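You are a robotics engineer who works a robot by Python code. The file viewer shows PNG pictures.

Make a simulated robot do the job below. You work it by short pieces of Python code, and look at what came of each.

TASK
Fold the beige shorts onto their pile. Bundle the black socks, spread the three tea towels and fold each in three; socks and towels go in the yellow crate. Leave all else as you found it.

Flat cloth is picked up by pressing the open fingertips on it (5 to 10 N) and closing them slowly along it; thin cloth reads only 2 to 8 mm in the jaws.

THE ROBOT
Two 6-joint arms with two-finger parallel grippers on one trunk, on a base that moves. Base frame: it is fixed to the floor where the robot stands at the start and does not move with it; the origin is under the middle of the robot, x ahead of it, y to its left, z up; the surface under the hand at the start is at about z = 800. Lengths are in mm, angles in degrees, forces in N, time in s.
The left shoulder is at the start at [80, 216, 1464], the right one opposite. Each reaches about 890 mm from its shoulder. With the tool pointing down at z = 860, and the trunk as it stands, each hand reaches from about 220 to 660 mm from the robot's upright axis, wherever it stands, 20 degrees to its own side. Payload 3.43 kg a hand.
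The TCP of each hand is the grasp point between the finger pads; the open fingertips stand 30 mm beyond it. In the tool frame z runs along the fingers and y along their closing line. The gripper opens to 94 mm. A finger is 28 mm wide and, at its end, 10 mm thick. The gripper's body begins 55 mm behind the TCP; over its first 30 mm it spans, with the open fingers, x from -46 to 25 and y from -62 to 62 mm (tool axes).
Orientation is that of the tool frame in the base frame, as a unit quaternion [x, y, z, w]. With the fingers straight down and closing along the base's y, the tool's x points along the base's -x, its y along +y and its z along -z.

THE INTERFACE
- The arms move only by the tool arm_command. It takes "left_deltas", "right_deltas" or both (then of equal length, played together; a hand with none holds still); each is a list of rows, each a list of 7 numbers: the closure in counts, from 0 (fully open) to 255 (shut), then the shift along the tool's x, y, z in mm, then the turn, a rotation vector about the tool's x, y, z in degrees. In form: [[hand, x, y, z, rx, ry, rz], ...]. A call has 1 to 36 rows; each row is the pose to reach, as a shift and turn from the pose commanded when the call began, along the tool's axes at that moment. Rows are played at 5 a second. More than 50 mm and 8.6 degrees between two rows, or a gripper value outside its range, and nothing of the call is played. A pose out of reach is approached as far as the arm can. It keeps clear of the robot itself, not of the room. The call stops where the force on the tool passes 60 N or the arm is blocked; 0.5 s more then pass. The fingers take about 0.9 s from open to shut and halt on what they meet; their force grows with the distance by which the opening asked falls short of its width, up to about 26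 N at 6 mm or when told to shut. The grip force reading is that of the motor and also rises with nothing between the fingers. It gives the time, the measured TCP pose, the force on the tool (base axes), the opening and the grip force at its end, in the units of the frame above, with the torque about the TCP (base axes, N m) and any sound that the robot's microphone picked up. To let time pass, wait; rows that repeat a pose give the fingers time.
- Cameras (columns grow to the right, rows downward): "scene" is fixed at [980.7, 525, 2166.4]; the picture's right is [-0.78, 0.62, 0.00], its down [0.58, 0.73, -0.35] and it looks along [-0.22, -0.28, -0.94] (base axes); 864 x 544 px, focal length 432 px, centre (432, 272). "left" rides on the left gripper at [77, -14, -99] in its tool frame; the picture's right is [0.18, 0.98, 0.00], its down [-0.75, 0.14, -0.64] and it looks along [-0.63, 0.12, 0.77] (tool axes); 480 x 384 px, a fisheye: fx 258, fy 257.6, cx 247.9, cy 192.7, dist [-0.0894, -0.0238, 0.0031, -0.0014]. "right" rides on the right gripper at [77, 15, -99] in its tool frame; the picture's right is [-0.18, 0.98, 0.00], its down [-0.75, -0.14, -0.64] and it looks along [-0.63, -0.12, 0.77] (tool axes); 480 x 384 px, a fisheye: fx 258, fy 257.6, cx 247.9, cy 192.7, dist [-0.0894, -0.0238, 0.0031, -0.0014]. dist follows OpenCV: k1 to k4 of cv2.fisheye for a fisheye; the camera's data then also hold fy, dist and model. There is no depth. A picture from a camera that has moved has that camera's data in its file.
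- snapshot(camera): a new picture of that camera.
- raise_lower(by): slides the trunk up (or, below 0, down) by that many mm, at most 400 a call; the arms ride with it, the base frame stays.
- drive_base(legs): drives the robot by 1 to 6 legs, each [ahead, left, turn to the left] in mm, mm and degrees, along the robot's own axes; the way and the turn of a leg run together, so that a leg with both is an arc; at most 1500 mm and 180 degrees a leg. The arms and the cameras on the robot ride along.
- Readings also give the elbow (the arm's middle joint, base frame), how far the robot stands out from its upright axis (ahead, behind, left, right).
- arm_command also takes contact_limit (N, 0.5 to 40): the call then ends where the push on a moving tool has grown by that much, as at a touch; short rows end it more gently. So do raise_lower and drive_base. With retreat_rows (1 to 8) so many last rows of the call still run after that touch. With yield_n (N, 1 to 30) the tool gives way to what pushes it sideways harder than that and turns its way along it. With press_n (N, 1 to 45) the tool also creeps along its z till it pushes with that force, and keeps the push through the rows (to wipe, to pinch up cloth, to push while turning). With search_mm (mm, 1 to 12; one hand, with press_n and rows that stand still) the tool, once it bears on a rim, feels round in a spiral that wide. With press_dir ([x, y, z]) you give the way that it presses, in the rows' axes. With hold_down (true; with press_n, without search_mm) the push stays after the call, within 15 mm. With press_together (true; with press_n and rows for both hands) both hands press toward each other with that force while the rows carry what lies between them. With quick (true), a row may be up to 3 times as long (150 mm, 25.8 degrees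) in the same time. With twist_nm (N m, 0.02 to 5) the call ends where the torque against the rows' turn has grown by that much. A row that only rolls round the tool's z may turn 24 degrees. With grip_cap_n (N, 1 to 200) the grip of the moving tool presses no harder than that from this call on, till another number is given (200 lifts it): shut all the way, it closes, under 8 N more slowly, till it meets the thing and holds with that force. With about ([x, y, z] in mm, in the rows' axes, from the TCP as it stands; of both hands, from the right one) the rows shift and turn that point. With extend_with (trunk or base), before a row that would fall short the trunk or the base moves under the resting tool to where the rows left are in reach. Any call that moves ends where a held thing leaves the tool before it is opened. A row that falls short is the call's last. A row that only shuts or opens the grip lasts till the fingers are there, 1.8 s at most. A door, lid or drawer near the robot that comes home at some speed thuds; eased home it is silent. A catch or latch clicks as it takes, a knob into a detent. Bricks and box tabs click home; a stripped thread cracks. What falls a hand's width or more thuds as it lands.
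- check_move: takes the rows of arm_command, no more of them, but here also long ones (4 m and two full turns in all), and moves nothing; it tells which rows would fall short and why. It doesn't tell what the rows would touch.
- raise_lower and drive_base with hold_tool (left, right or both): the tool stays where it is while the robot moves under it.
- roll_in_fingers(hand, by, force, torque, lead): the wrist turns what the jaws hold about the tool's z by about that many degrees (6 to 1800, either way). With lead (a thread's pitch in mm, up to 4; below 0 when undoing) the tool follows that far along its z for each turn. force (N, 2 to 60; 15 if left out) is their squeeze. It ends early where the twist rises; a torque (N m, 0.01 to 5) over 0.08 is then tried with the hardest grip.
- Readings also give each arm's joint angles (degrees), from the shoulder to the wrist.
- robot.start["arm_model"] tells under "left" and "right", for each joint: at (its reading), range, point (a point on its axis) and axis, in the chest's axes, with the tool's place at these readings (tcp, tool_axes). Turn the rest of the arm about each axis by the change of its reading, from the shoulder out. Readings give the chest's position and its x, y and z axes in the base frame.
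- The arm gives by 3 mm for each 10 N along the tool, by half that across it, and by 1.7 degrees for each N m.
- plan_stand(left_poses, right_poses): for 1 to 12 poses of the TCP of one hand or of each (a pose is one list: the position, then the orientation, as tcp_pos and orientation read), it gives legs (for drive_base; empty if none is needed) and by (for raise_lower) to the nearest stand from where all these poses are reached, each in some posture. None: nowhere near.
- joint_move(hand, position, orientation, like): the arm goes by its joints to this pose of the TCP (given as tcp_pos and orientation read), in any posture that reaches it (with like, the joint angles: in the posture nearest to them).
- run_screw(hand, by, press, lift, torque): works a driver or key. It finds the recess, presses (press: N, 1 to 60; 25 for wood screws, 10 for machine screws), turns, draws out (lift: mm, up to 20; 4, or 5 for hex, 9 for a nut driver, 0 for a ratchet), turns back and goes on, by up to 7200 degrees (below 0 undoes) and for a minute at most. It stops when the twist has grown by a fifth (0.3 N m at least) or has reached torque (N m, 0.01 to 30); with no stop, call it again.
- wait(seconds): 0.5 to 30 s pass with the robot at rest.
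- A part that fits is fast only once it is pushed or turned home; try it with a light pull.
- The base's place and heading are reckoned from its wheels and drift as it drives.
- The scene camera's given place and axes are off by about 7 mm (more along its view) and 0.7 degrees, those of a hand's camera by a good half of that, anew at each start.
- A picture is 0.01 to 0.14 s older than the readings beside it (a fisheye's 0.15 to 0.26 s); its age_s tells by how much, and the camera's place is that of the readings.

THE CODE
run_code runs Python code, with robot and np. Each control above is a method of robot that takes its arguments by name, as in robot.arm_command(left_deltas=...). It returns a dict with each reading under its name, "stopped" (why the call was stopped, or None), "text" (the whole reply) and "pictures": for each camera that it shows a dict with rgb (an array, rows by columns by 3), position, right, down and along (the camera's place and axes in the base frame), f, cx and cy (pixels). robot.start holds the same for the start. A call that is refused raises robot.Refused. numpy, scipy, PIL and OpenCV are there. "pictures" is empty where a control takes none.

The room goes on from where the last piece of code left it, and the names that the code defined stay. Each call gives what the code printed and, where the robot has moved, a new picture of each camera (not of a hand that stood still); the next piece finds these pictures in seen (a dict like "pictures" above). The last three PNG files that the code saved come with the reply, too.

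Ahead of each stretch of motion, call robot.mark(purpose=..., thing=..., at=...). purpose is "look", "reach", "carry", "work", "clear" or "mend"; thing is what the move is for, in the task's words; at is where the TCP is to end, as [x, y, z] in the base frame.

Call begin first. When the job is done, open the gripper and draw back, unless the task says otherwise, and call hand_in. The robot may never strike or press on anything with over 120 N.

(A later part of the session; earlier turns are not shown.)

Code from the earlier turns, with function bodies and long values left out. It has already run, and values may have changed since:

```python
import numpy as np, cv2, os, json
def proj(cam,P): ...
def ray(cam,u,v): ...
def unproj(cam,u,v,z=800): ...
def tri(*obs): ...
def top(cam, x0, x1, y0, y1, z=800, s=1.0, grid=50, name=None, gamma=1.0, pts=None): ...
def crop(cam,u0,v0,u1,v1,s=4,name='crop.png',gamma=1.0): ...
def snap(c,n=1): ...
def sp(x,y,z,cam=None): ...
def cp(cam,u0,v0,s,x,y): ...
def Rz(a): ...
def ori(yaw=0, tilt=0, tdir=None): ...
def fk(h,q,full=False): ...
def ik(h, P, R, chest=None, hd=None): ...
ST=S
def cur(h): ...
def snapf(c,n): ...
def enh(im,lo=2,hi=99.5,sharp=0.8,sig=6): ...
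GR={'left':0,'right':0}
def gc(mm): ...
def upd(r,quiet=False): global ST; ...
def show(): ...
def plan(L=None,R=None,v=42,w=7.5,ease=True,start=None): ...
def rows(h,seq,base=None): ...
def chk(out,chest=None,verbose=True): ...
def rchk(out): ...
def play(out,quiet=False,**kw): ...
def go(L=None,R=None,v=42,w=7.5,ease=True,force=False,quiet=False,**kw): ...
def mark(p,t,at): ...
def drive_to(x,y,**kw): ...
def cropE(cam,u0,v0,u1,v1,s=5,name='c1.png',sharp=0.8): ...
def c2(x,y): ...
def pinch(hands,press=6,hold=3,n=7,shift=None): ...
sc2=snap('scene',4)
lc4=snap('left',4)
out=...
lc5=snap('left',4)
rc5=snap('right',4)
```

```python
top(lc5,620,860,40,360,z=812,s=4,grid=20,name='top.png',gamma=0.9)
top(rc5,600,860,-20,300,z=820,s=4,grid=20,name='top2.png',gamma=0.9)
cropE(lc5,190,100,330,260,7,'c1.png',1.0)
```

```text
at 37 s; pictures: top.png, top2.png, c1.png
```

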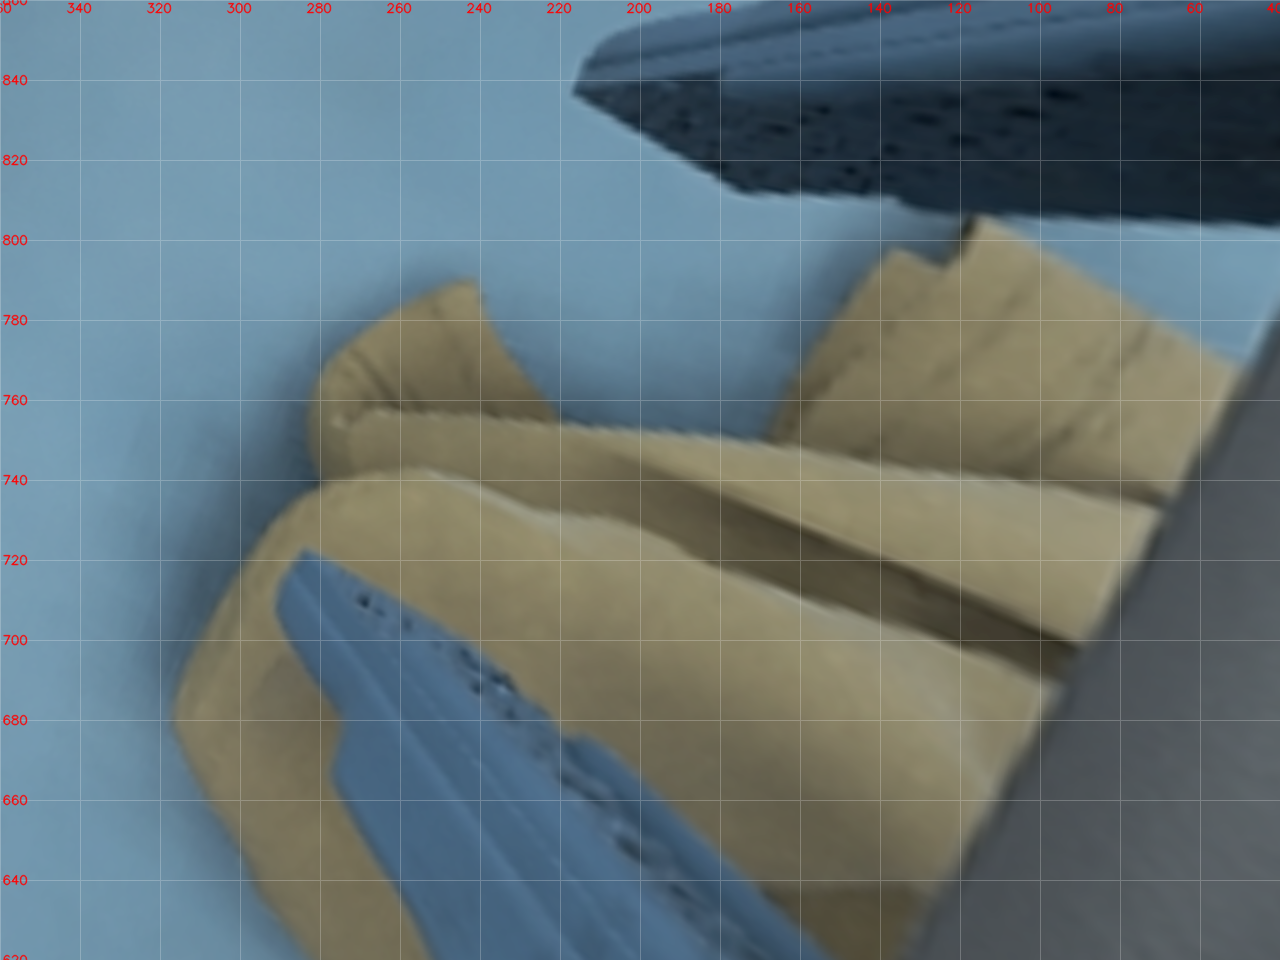

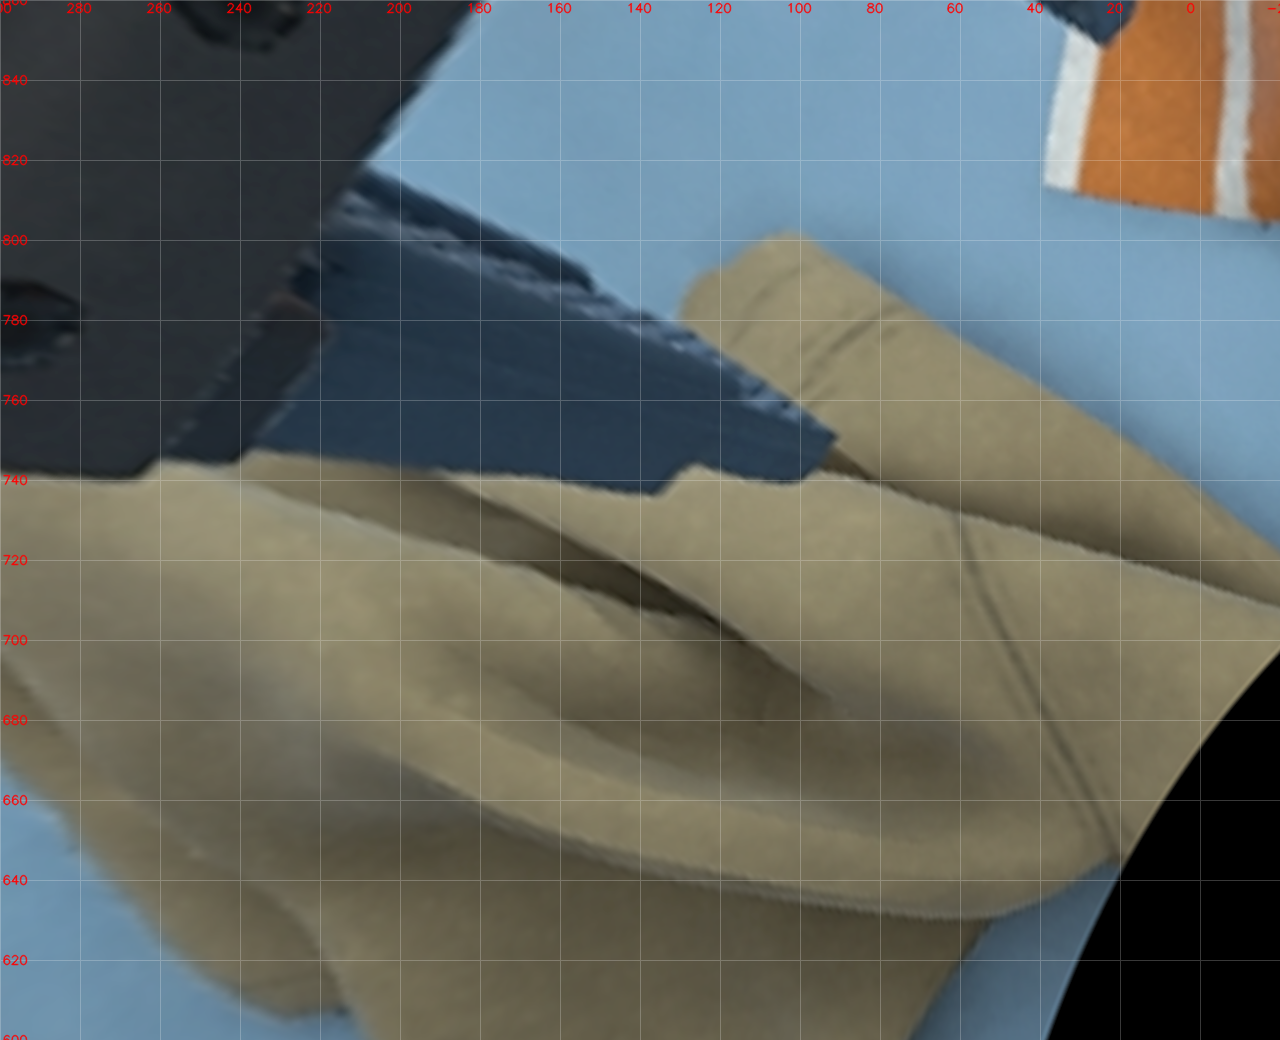

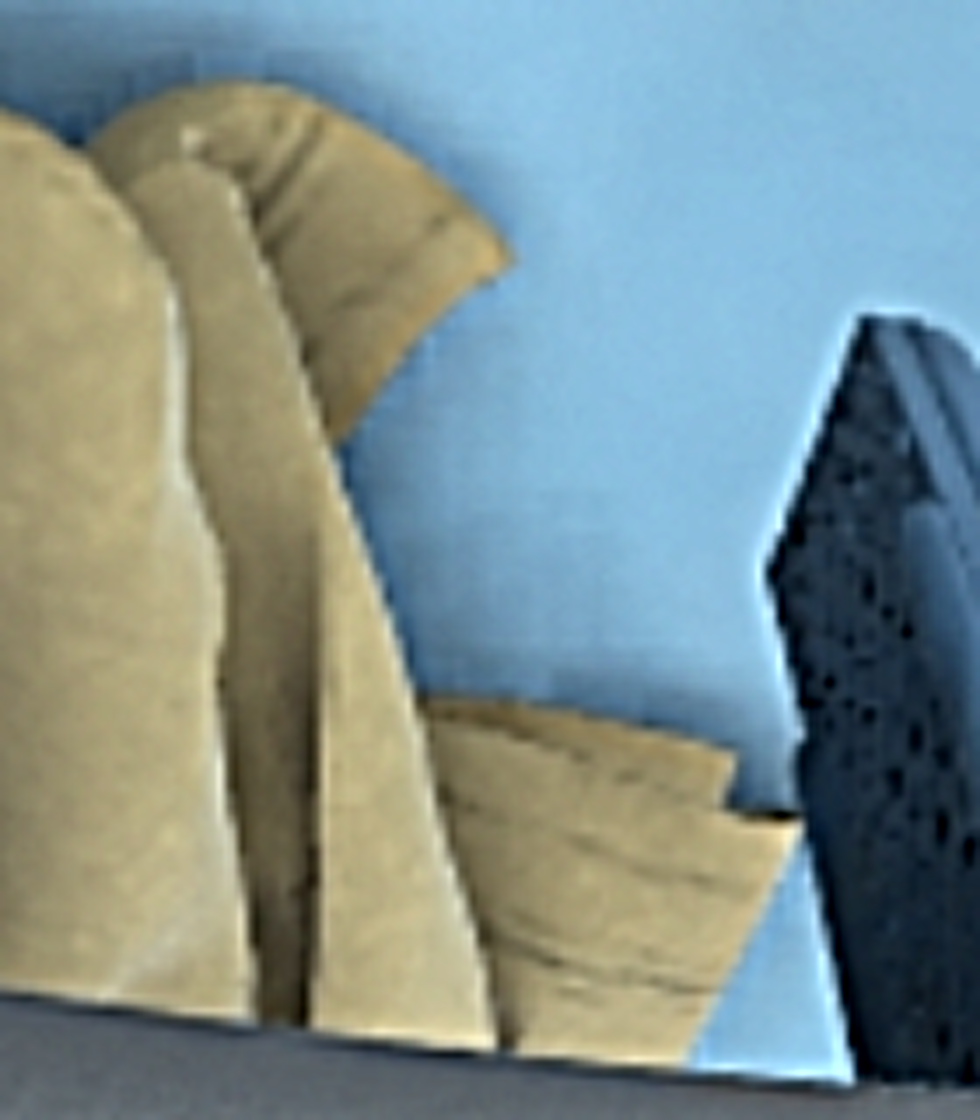

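```python
mark('reach','beige shorts',[779,259,836])
QL=ori(-60,6,-148)   # fingertips lean inward, so the outer finger stands lower
print('outer finger dz',(QL@np.array([0,22,30]))[2],(QL@np.array([0,-22,30]))[2])
QL=ori(-60,6,-148) if (QL@np.array([0,22,30]))[2]<(QL@np.array([0,-22,30]))[2] else ori(-60,6,32)
tipL=np.array([779,259,0])-(QL@np.array([0,0,30]))*[1,1,0]
out=plan(L=[([tipL[0]+4,tipL[1]+4,890],ori(-72,4,-148),48),([tipL[0],tipL[1],840],QL,44)],
         R=[([773,102,895],ori(45),64),([773,108,842],ori(43),62)],v=[35,22])
print(chk(out)); r=play(out)
cropE(snap('left',3),110,40,370,260,4,'c1.png',0.4); cropE(snap('right',3),110,40,370,260,4,'c2.png',0.4)
```

```text
outer finger dz -32.133882182794295 -27.537431539302098
True
t=39.8 stop=None base=[171.2, 127.3, 0.0] chestz=1414
  L [781.2 260.8 841.5] z=[-0.08 -0.06 -0.99] y=[ 0.86  0.5  -0.1 ] F=[-0.7, 0.7, 4.2] gap=43.1 gf=0.3 q=[ -7  37   0  40   4 -82 -53]
  R [773.6 107.3 843.5] z=[-0. -0. -1.] y=[-0.68  0.73 -0.  ] F=[1.2, -1.5, 5.4] gap=63.2 gf=0.0 q=[-21  40   0  37   0 -77 -22]
  > left joints allow a turn about the tool's z of: [110.0, -220.0] | right joints allow a turn about the tool's z of: [190.0, -150.0]
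at 40 s; pictures: scene, right, left, c1.png, c2.png
```

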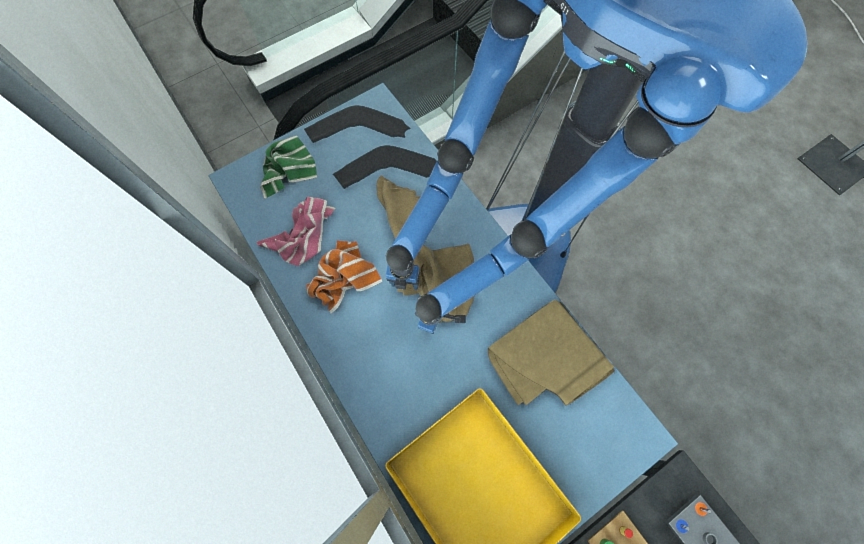

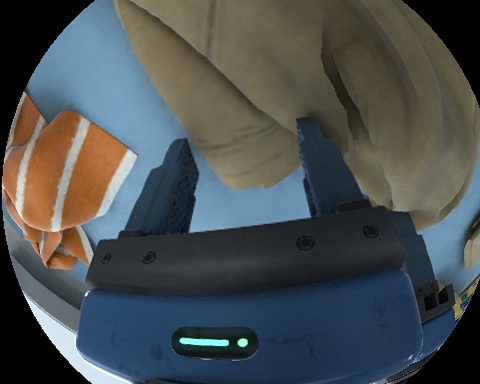

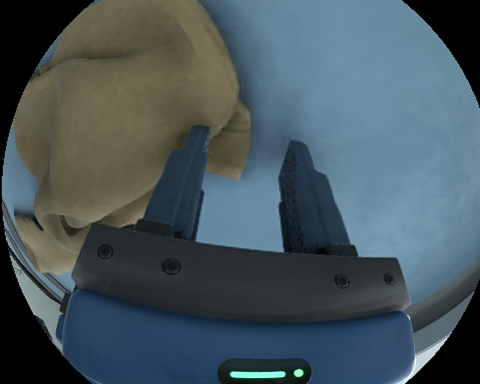

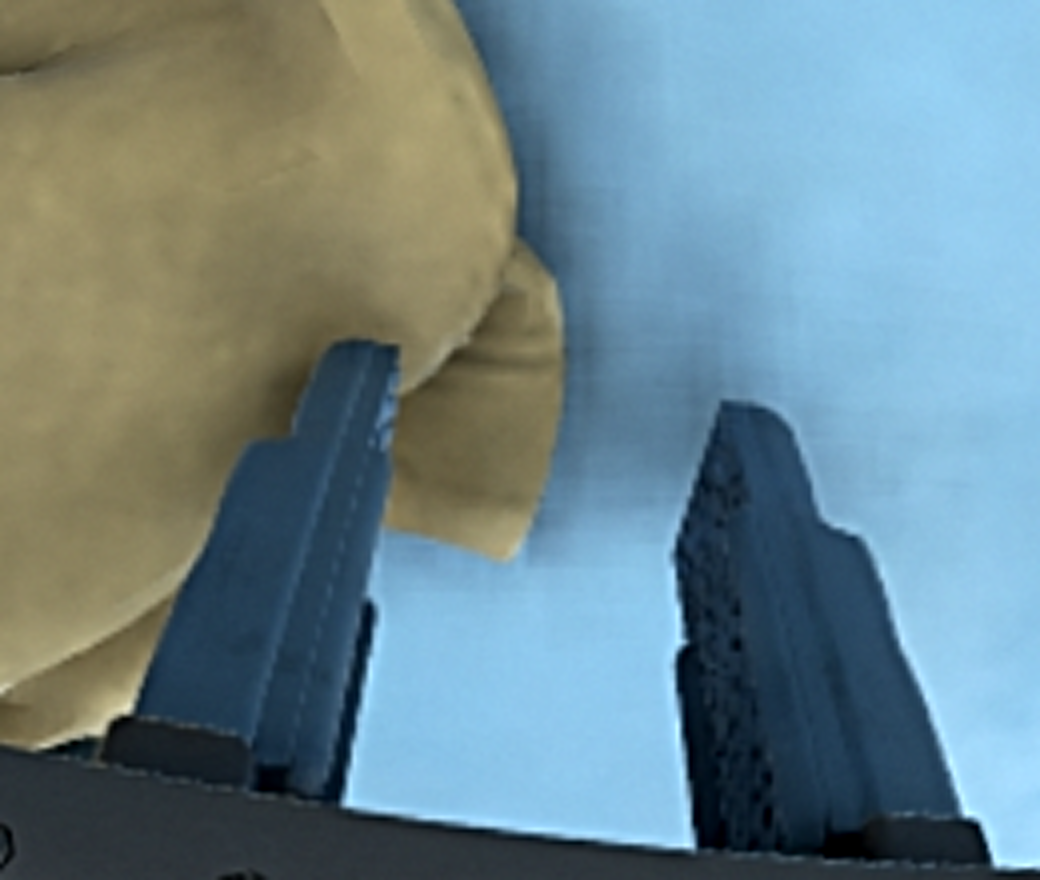

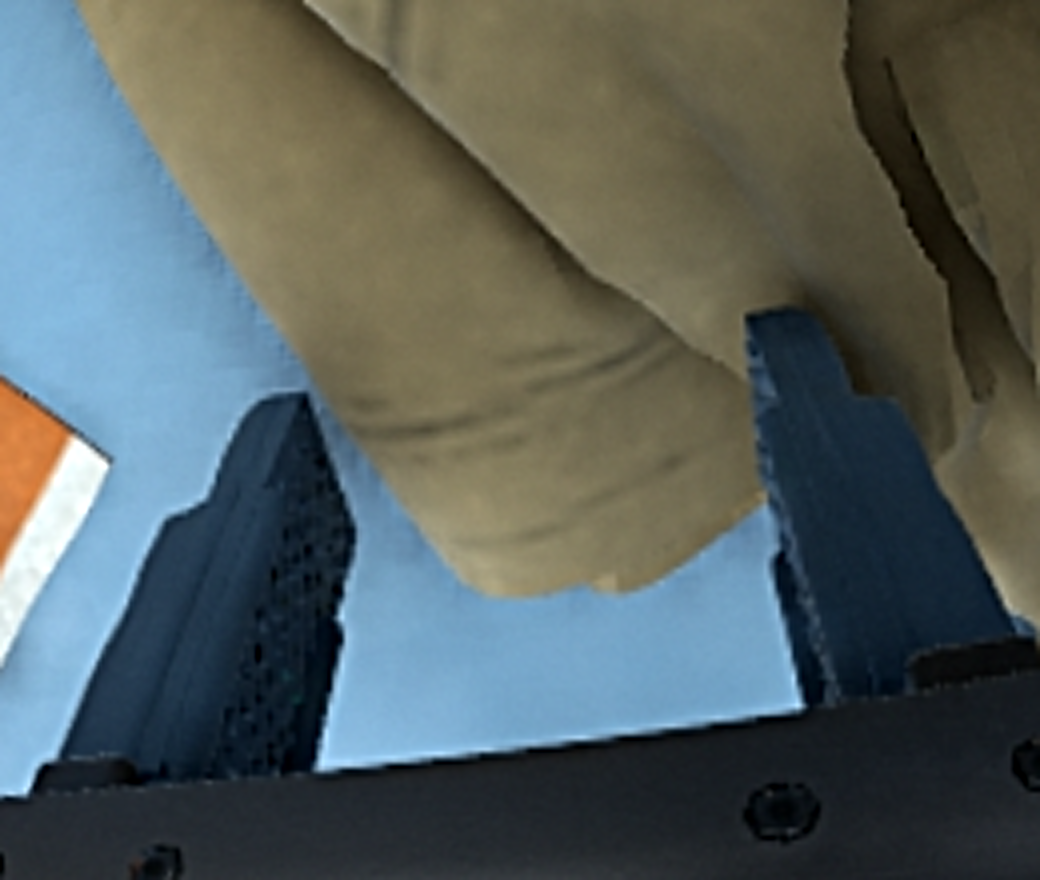

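```python
mark('mend','beige shorts',[785,97,836])
out=plan(L=[([785,263,875],None,None),([792,270,900],ori(-60),None),([794,272,910],None,None)],
         R=[([777,104,876],None,56),([787,96,872],ori(50),46),([785,98,840],None,46)],v=20)
print(chk(out)); r=play(out)
cropE(snap('right',3),110,40,370,260,4,'c2.png',0.4)
```

```text
True
t=42.2 stop=None base=[171.2, 127.3, 0.0] chestz=1414
  L [794.9 272.6 908.6] z=[-0.01 -0.   -1.  ] y=[ 0.87  0.5  -0.01] F=[-0.6, -0.4, -0.8] gap=43.0 gf=0.0 q=[ -7  33   0  60   0 -94 -52]
  R [785.2  98.1 839.1] z=[-0. -0. -1.] y=[-0.76  0.65 -0.  ] F=[0.4, -0.5, 2.6] gap=45.5 gf=0.0 q=[-19  43   0  29   0 -73 -31]
  > left joints allow a turn about the tool's z of: [120.0, -220.0] | right joints allow a turn about the tool's z of: [200.0, -140.0]
at 42 s; pictures: scene, right, left, c2.png
```

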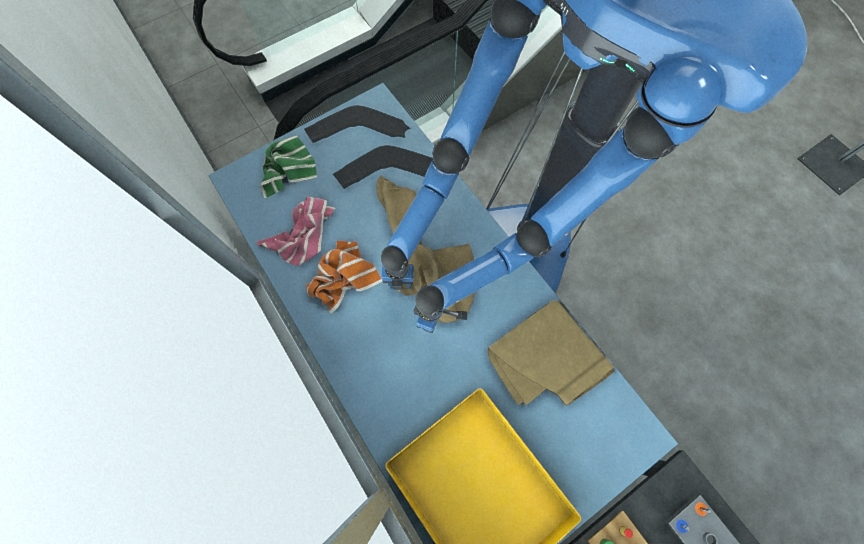

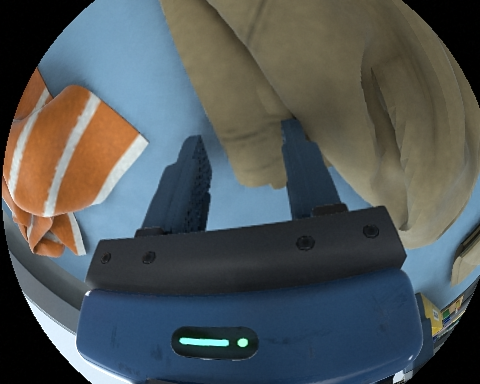

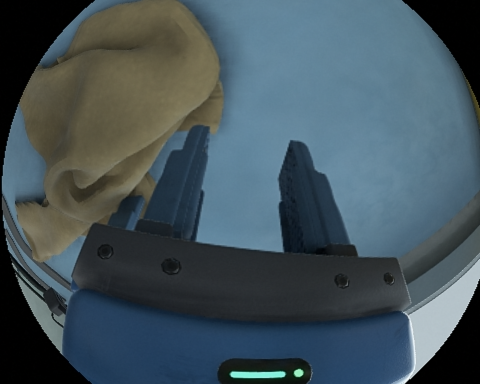

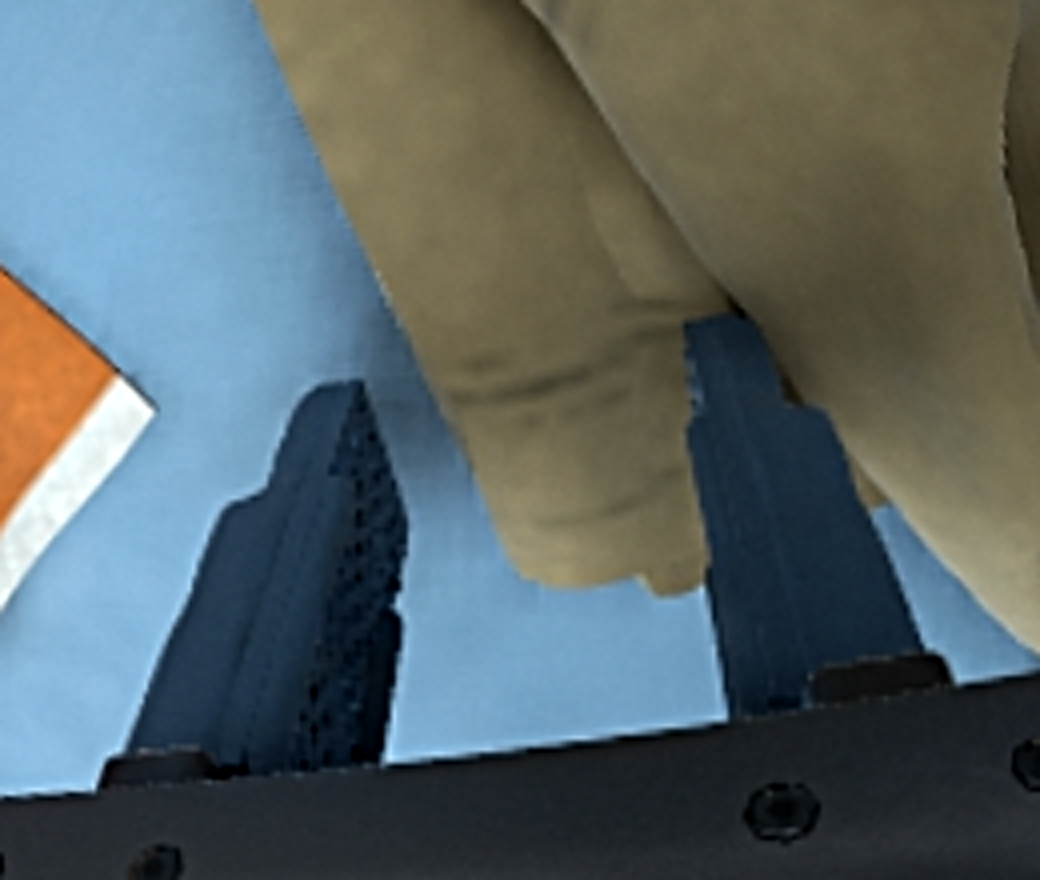

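```python
mark('reach','beige shorts',[785,98,834])
r=pinch(['right'],7,hold=4,n=7)
cropE(snap('right',3),110,40,370,260,4,'c2.png',0.4)
```

```text
t=51.3 stop=None base=[171.2, 127.3, 0.0] chestz=1414
  L [794.6 272.8 908.7] z=[-0.01 -0.   -1.  ] y=[ 0.87  0.5  -0.01] F=[-1.3, -0.4, 0.3] gap=43.0 gf=0.1 q=[ -7  33   0  60   0 -94 -52]
  R [785.8  98.9 836.4] z=[ 0.  0. -1.] y=[-0.76  0.64  0.  ] F=[-0.9, 0.8, 6.7] gap=8.6 gf=9.7 q=[-19  44   0  27   0 -71 -31]
  > right joints allow a turn about the tool's z of: [200.0, -140.0]
at 51 s; pictures: scene, right, c2.png
```

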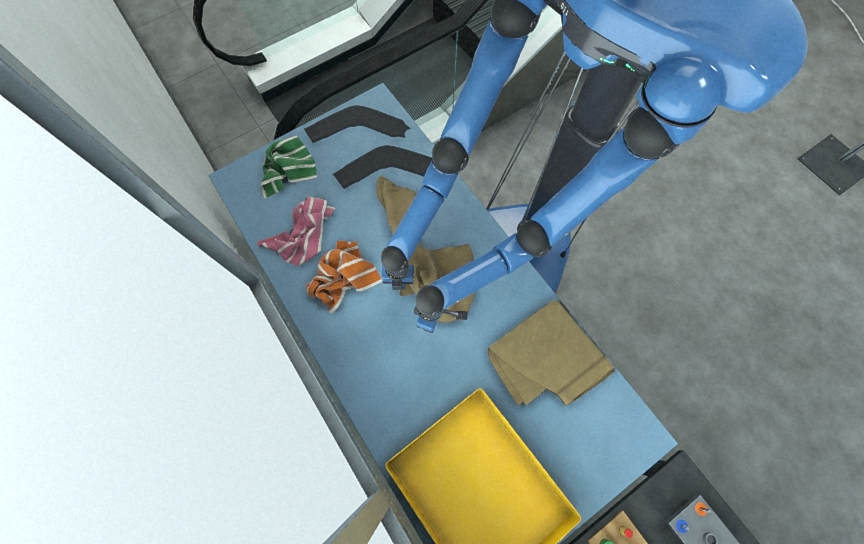

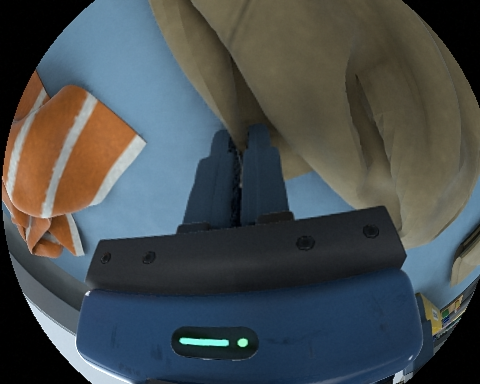

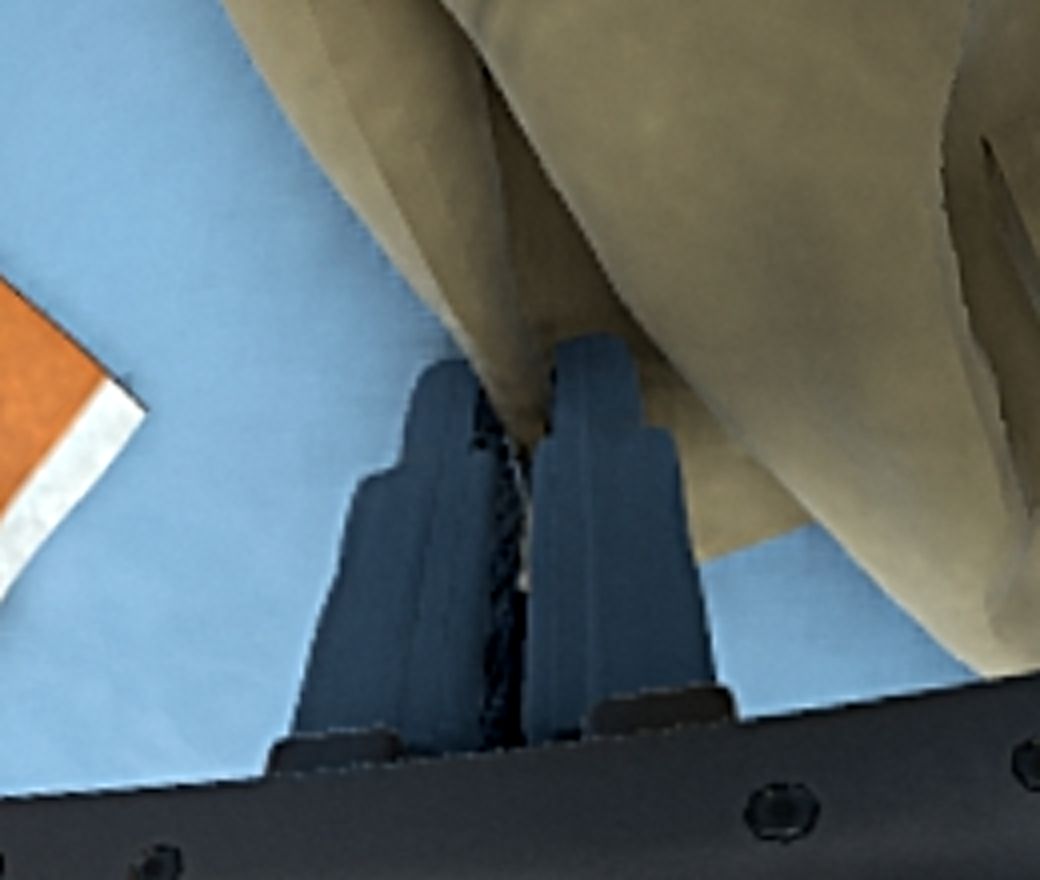

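```python
mark('work','beige shorts',[745,10,1010])
out=plan(R=[([780,90,890],ori(45),None),([745,10,1010],ori(20,10,0),None)],v=30)
print(chk(out)); r=play(out)
cropE(snap('left',3),0,0,330,280,3,'c1.png',0.4)
```

```text
True
t=53.6 stop=None base=[171.2, 127.3, 0.0] chestz=1414
  L [795.2 272.7 908.4] z=[-0.01 -0.   -1.  ] y=[ 0.87  0.5  -0.01] F=[-1.6, 0.7, -0.4] gap=43.0 gf=0.1 q=[ -7  33   0  60   0 -94 -52]
  R [ 743.6    9.5 1007.2] z=[ 0.17 -0.   -0.98] y=[-0.33  0.94 -0.06] F=[1.4, 2.2, -1.1] gap=6.5 gf=3.6 q=[ -12   22    0   96   -2 -108   -9]
  > right joints allow a turn about the tool's z of: [180.0, -160.0]
at 54 s; pictures: scene, right, c1.png
```

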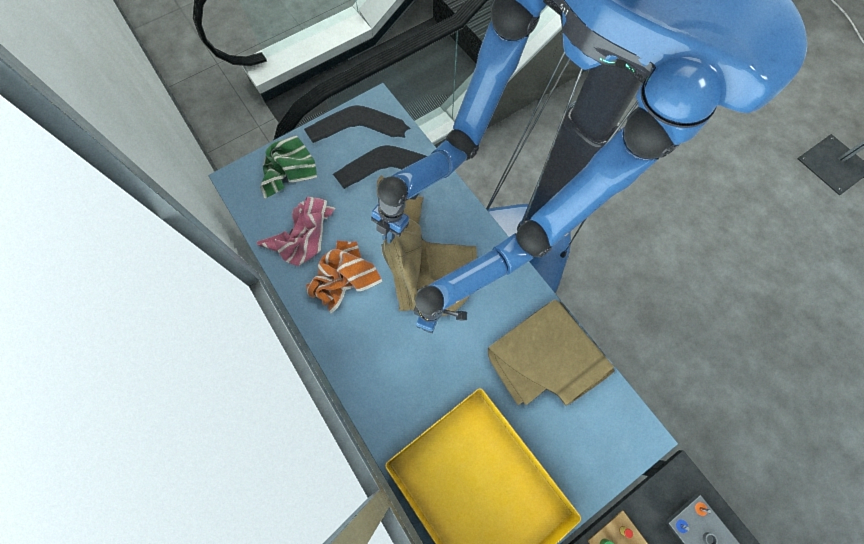

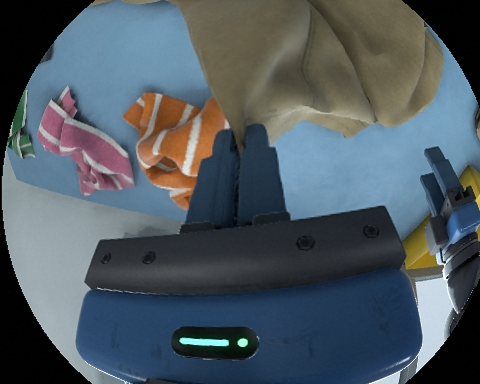

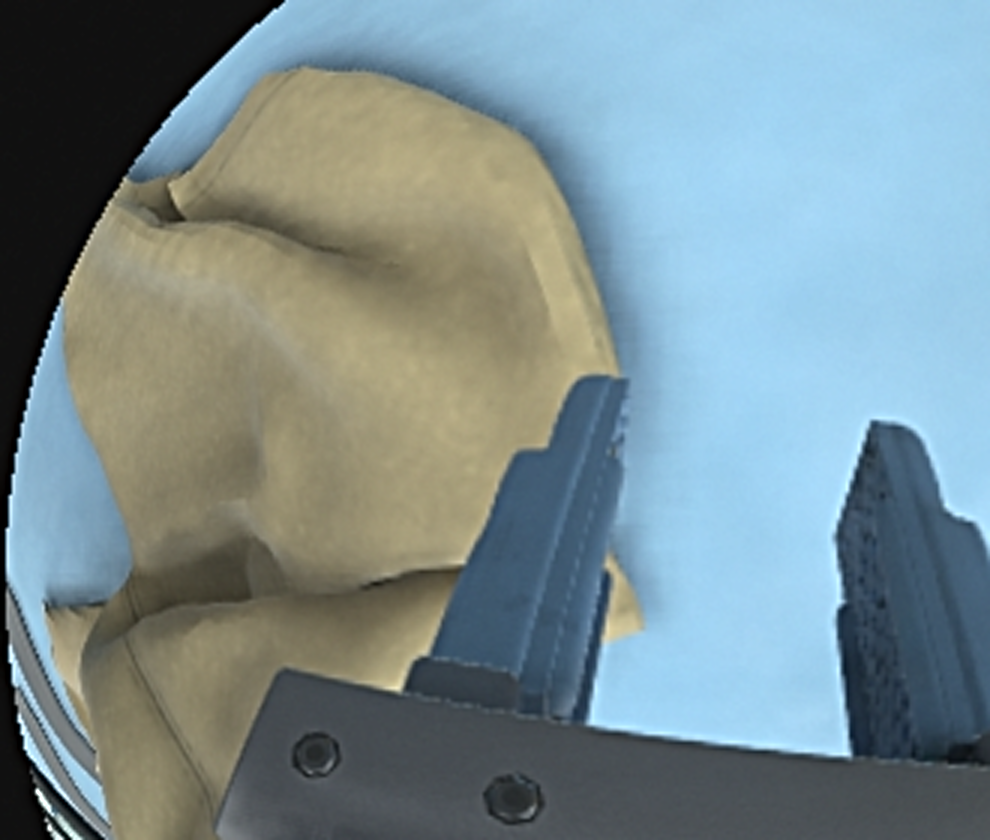

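```python
print(ST['text'])
r=upd(robot.arm_command(right_deltas=[[255,0,0,0,0,0,0]],grip_cap_n=26))
```

```text
clock: 53.6
left_tcp_pos: [795.2, 272.7, 908.4]
left_orientation: [0.499, 0.866, -0.002, -0.002]
left_force: [-1.6, 0.7, -0.4]
left_torque: [-0.07, -0.17, -0.04]
left_finger_gap: 43.0
left_grasp_force: 0.1
left_joint angles: [-7.3, 33.3, 0.0, 60.2, 0.1, -93.8, -52.4]
left_elbow: [479.0, 314.0, 1131.0]
right_tcp_pos: [743.6, 9.5, 1007.2]
right_orientation: [-0.172, 0.981, -0.017, 0.086]
right_force: [1.4, 2.2, -1.1]
right_torque: [-0.38, 0.14, 0.13]
right_finger_gap: 6.5
right_grasp_force: 3.6
right_joint angles: [-12.2, 22.0, 0.0, 96.2, -2.5, -108.4, -8.9]
right_elbow: [416.0, -51.0, 1092.0]
right joints allow a turn about the tool's z of: [180.0, -160.0]
trunk travel left (down, up): [-745.0, 95.0]
robot x, y, heading: [171.2, 127.3, 0.0]
stands out: [680.0, 390.0, 380.0, 380.0]
chest position: [171.1, 129.0, 1413.6]
chest axes: [[1.0, -0.0032, -0.0004], [0.0032, 1.0, 0.0], [0.0004, 0.0, 1.0]]
t=54.2 stop=None base=[171.2, 127.3, 0.0] chestz=1414
  L [795.2 272.7 908.3] z=[-0.01 -0.   -1.  ] y=[ 0.87  0.5  -0.01] F=[-1.5, 0.7, -0.3] gap=43.0 gf=0.0 q=[ -7  33   0  60   0 -94 -52]
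  R [ 743.5   10.4 1007.4] z=[ 0.17 -0.01 -0.98] y=[-0.34  0.94 -0.07] F=[1.8, 0.6, -1.3] gap=6.5 gf=3.6 q=[ -12   22    0   96   -2 -108   -9]
  > right joints allow a turn about the tool's z of: [180.0, -160.0]
at 54 s; pictures: scene
```

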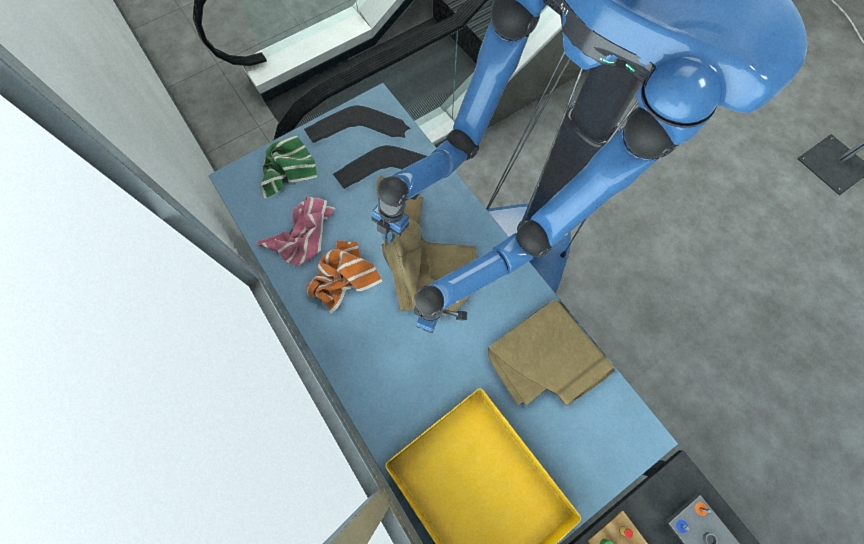

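```python
r=upd(robot.arm_command(right_deltas=[[246,0,0,0,0,0,0],[255,0,0,0,0,0,0]],grip_cap_n=200))
```

```text
t=55.3 stop=None base=[171.2, 127.3, 0.0] chestz=1414
  L [795.2 272.7 908.3] z=[-0.01 -0.   -1.  ] y=[ 0.87  0.5  -0.01] F=[-1.6, 0.7, -0.3] gap=43.0 gf=0.0 q=[ -7  33   0  60   0 -94 -52]
  R [ 743.6    9.8 1006.9] z=[ 0.17 -0.   -0.98] y=[-0.34  0.94 -0.06] F=[1.7, 2.4, -1.3] gap=5.0 gf=26.1 q=[ -12   22    0   96   -2 -108   -9]
  > right joints allow a turn about the tool's z of: [180.0, -160.0]
at 55 s; pictures: scene
```

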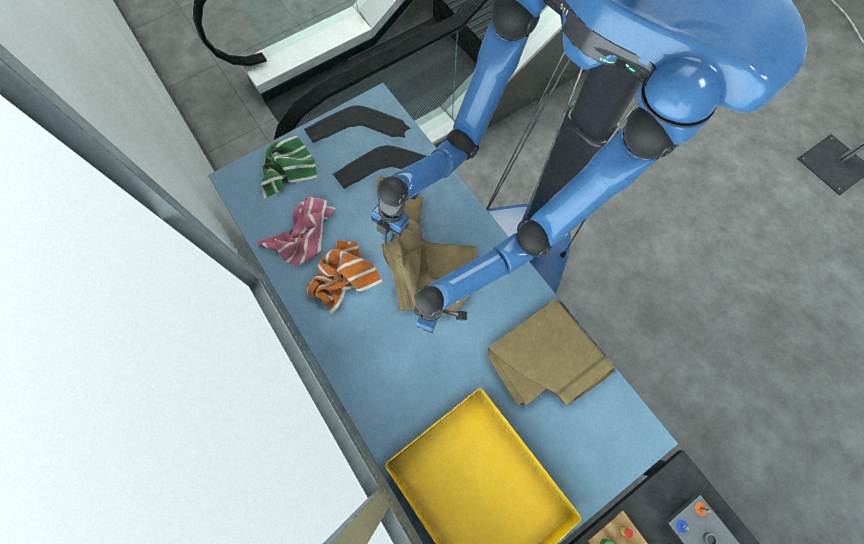

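```python
def pinch(hands,press=7,hold=2,step=14,shift=None):
    kw={}; n=max(int(np.ceil((94*(1-GR[h]/255)-20)/step)) for h in hands); n=max(n,0)
    for h in hands:
        g0=GR[h]; s=[0,0,0] if not shift or h not in shift else (cur(h)[1].T@np.array(shift[h],float)).round(2).tolist()
        g1=max(gc(20),g0)
        kw[h+'_deltas']=[[g0,*s,0,0,0]]*hold+[[float(round(g0+(g1-g0)*(i+1)/n)),*s,0,0,0] for i in range(n)]+[[255,*s,0,0,0]]*2
    r=robot.arm_command(**kw,press_n=press)
    for h in hands: GR[h]=255
    return upd(r)
sc4=snap('scene',5); lc6=snap('left',4); rc6=snap('right',4)
top(sc4,450,900,-300,400,z=812,s=1.8,grid=50,name='top2.png',gamma=0.9)
cropE(rc6,170,0,480,220,4,'c2.png',0.7)
top(lc6,560,860,20,360,z=812,s=3,grid=20,name='top.png',gamma=0.9)
```

```text
at 55 s; pictures: top2.png, c2.png, top.png
```

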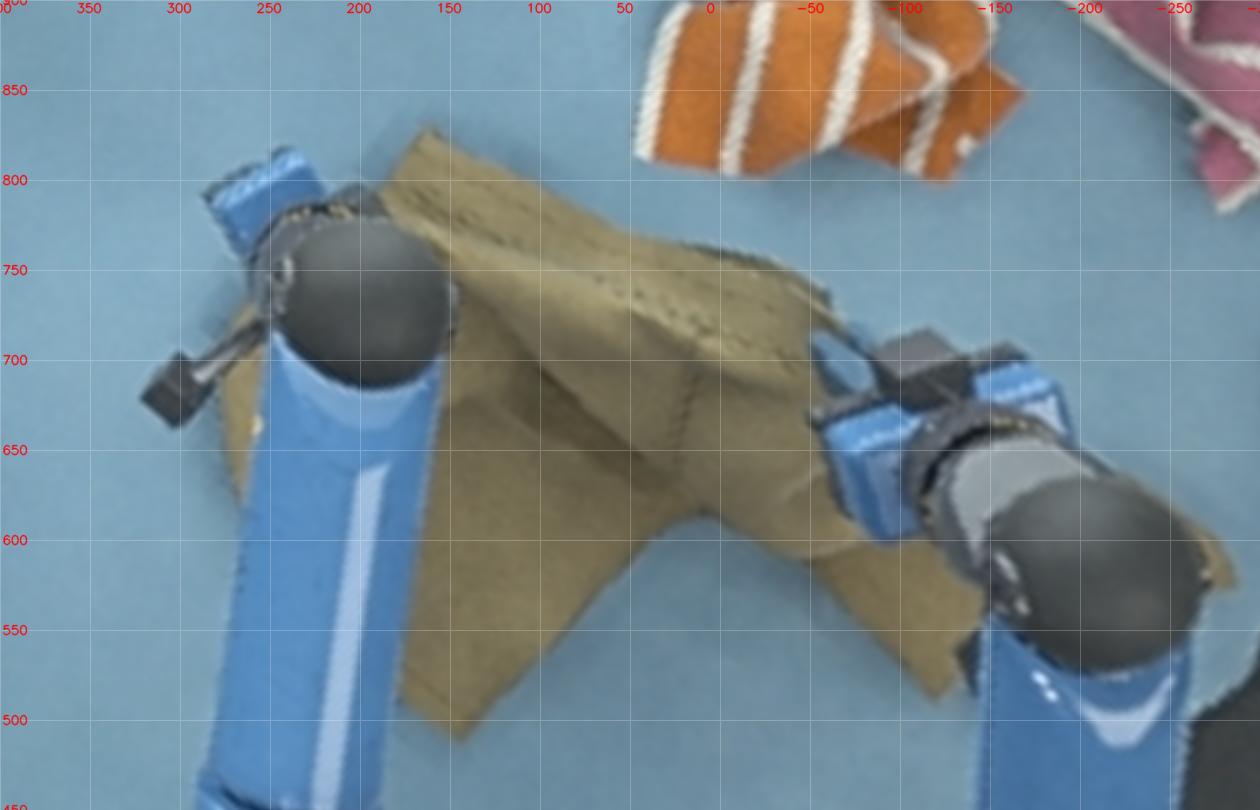

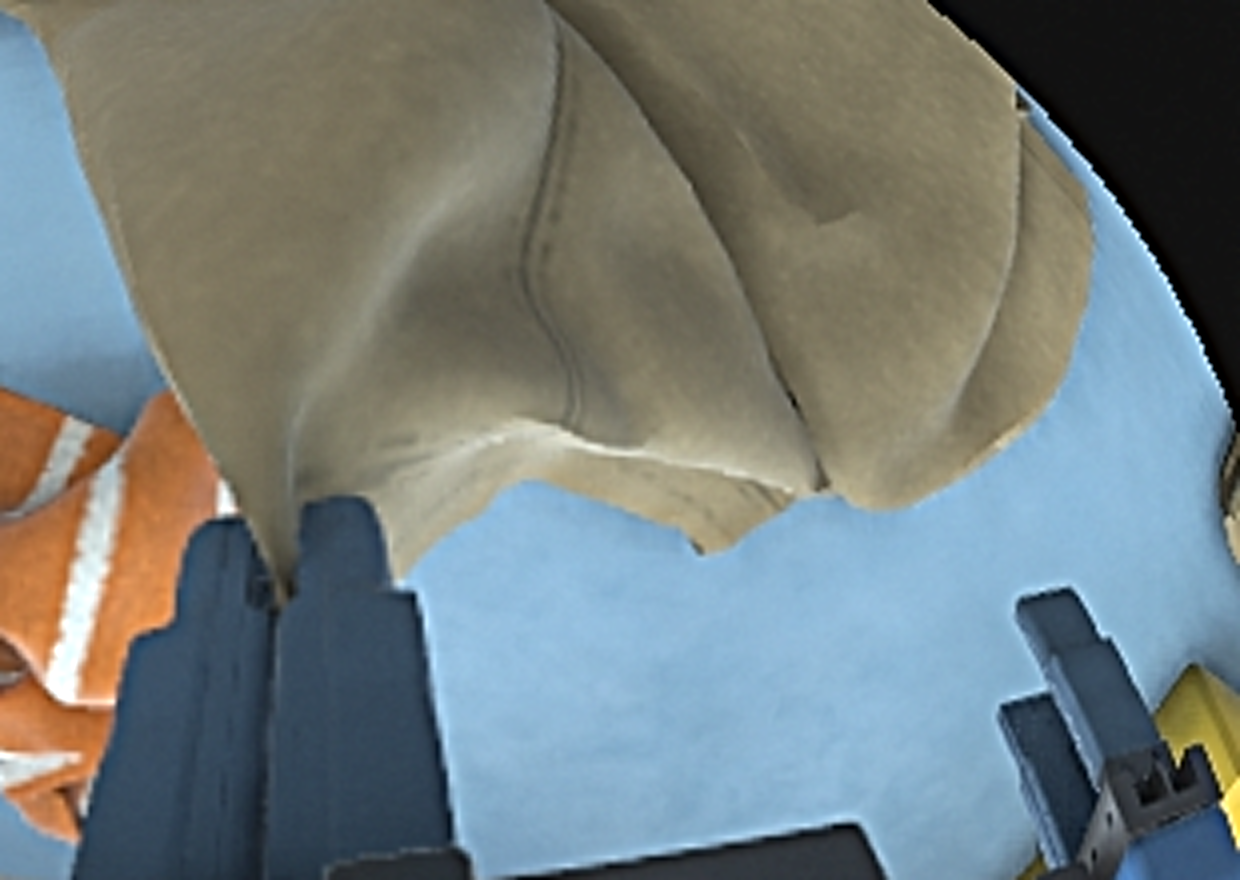

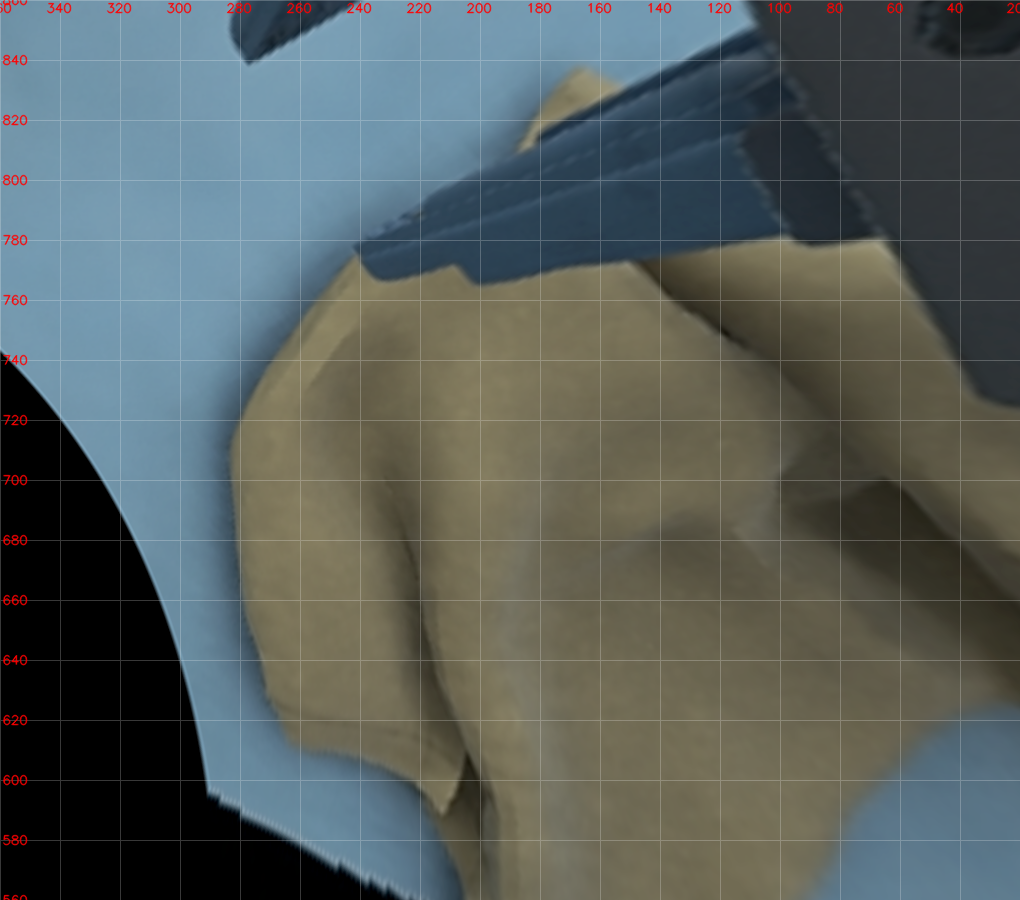

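```python
mark('reach','beige shorts',[808,172,895])
upd(robot.raise_lower(by=-60,hold_tool='both'),True)
out=plan(L=[([808,172,900],ori(-29,6,-15),60)],v=35)
print(chk(out)); r=play(out)
lc7=snap('left',4)
top(lc7,700,900,20,280,z=812,s=4,grid=20,name='top.png',gamma=0.9)
cropE(lc7,110,20,370,260,4,'c1.png',0.6)
```

```text
True
t=58.6 stop=None base=[171.2, 127.3, 0.0] chestz=1373
  L [807.6 171.5 899.6] z=[ 0.1  -0.03 -0.99] y=[0.49 0.87 0.03] F=[0.1, 0.7, -0.8] gap=58.9 gf=0.1 q=[-17  36   0  62   0 -91 -12]
  R [ 743.8   10.1 1007.4] z=[ 0.17 -0.   -0.98] y=[-0.34  0.94 -0.06] F=[1.7, 0.0, -0.9] gap=5.0 gf=26.2 q=[ -12   25    0  100   -2 -115   -9]
  > left joints allow a turn about the tool's z of: [160.0, -180.0]
at 59 s; pictures: scene, left, top.png, c1.png
```

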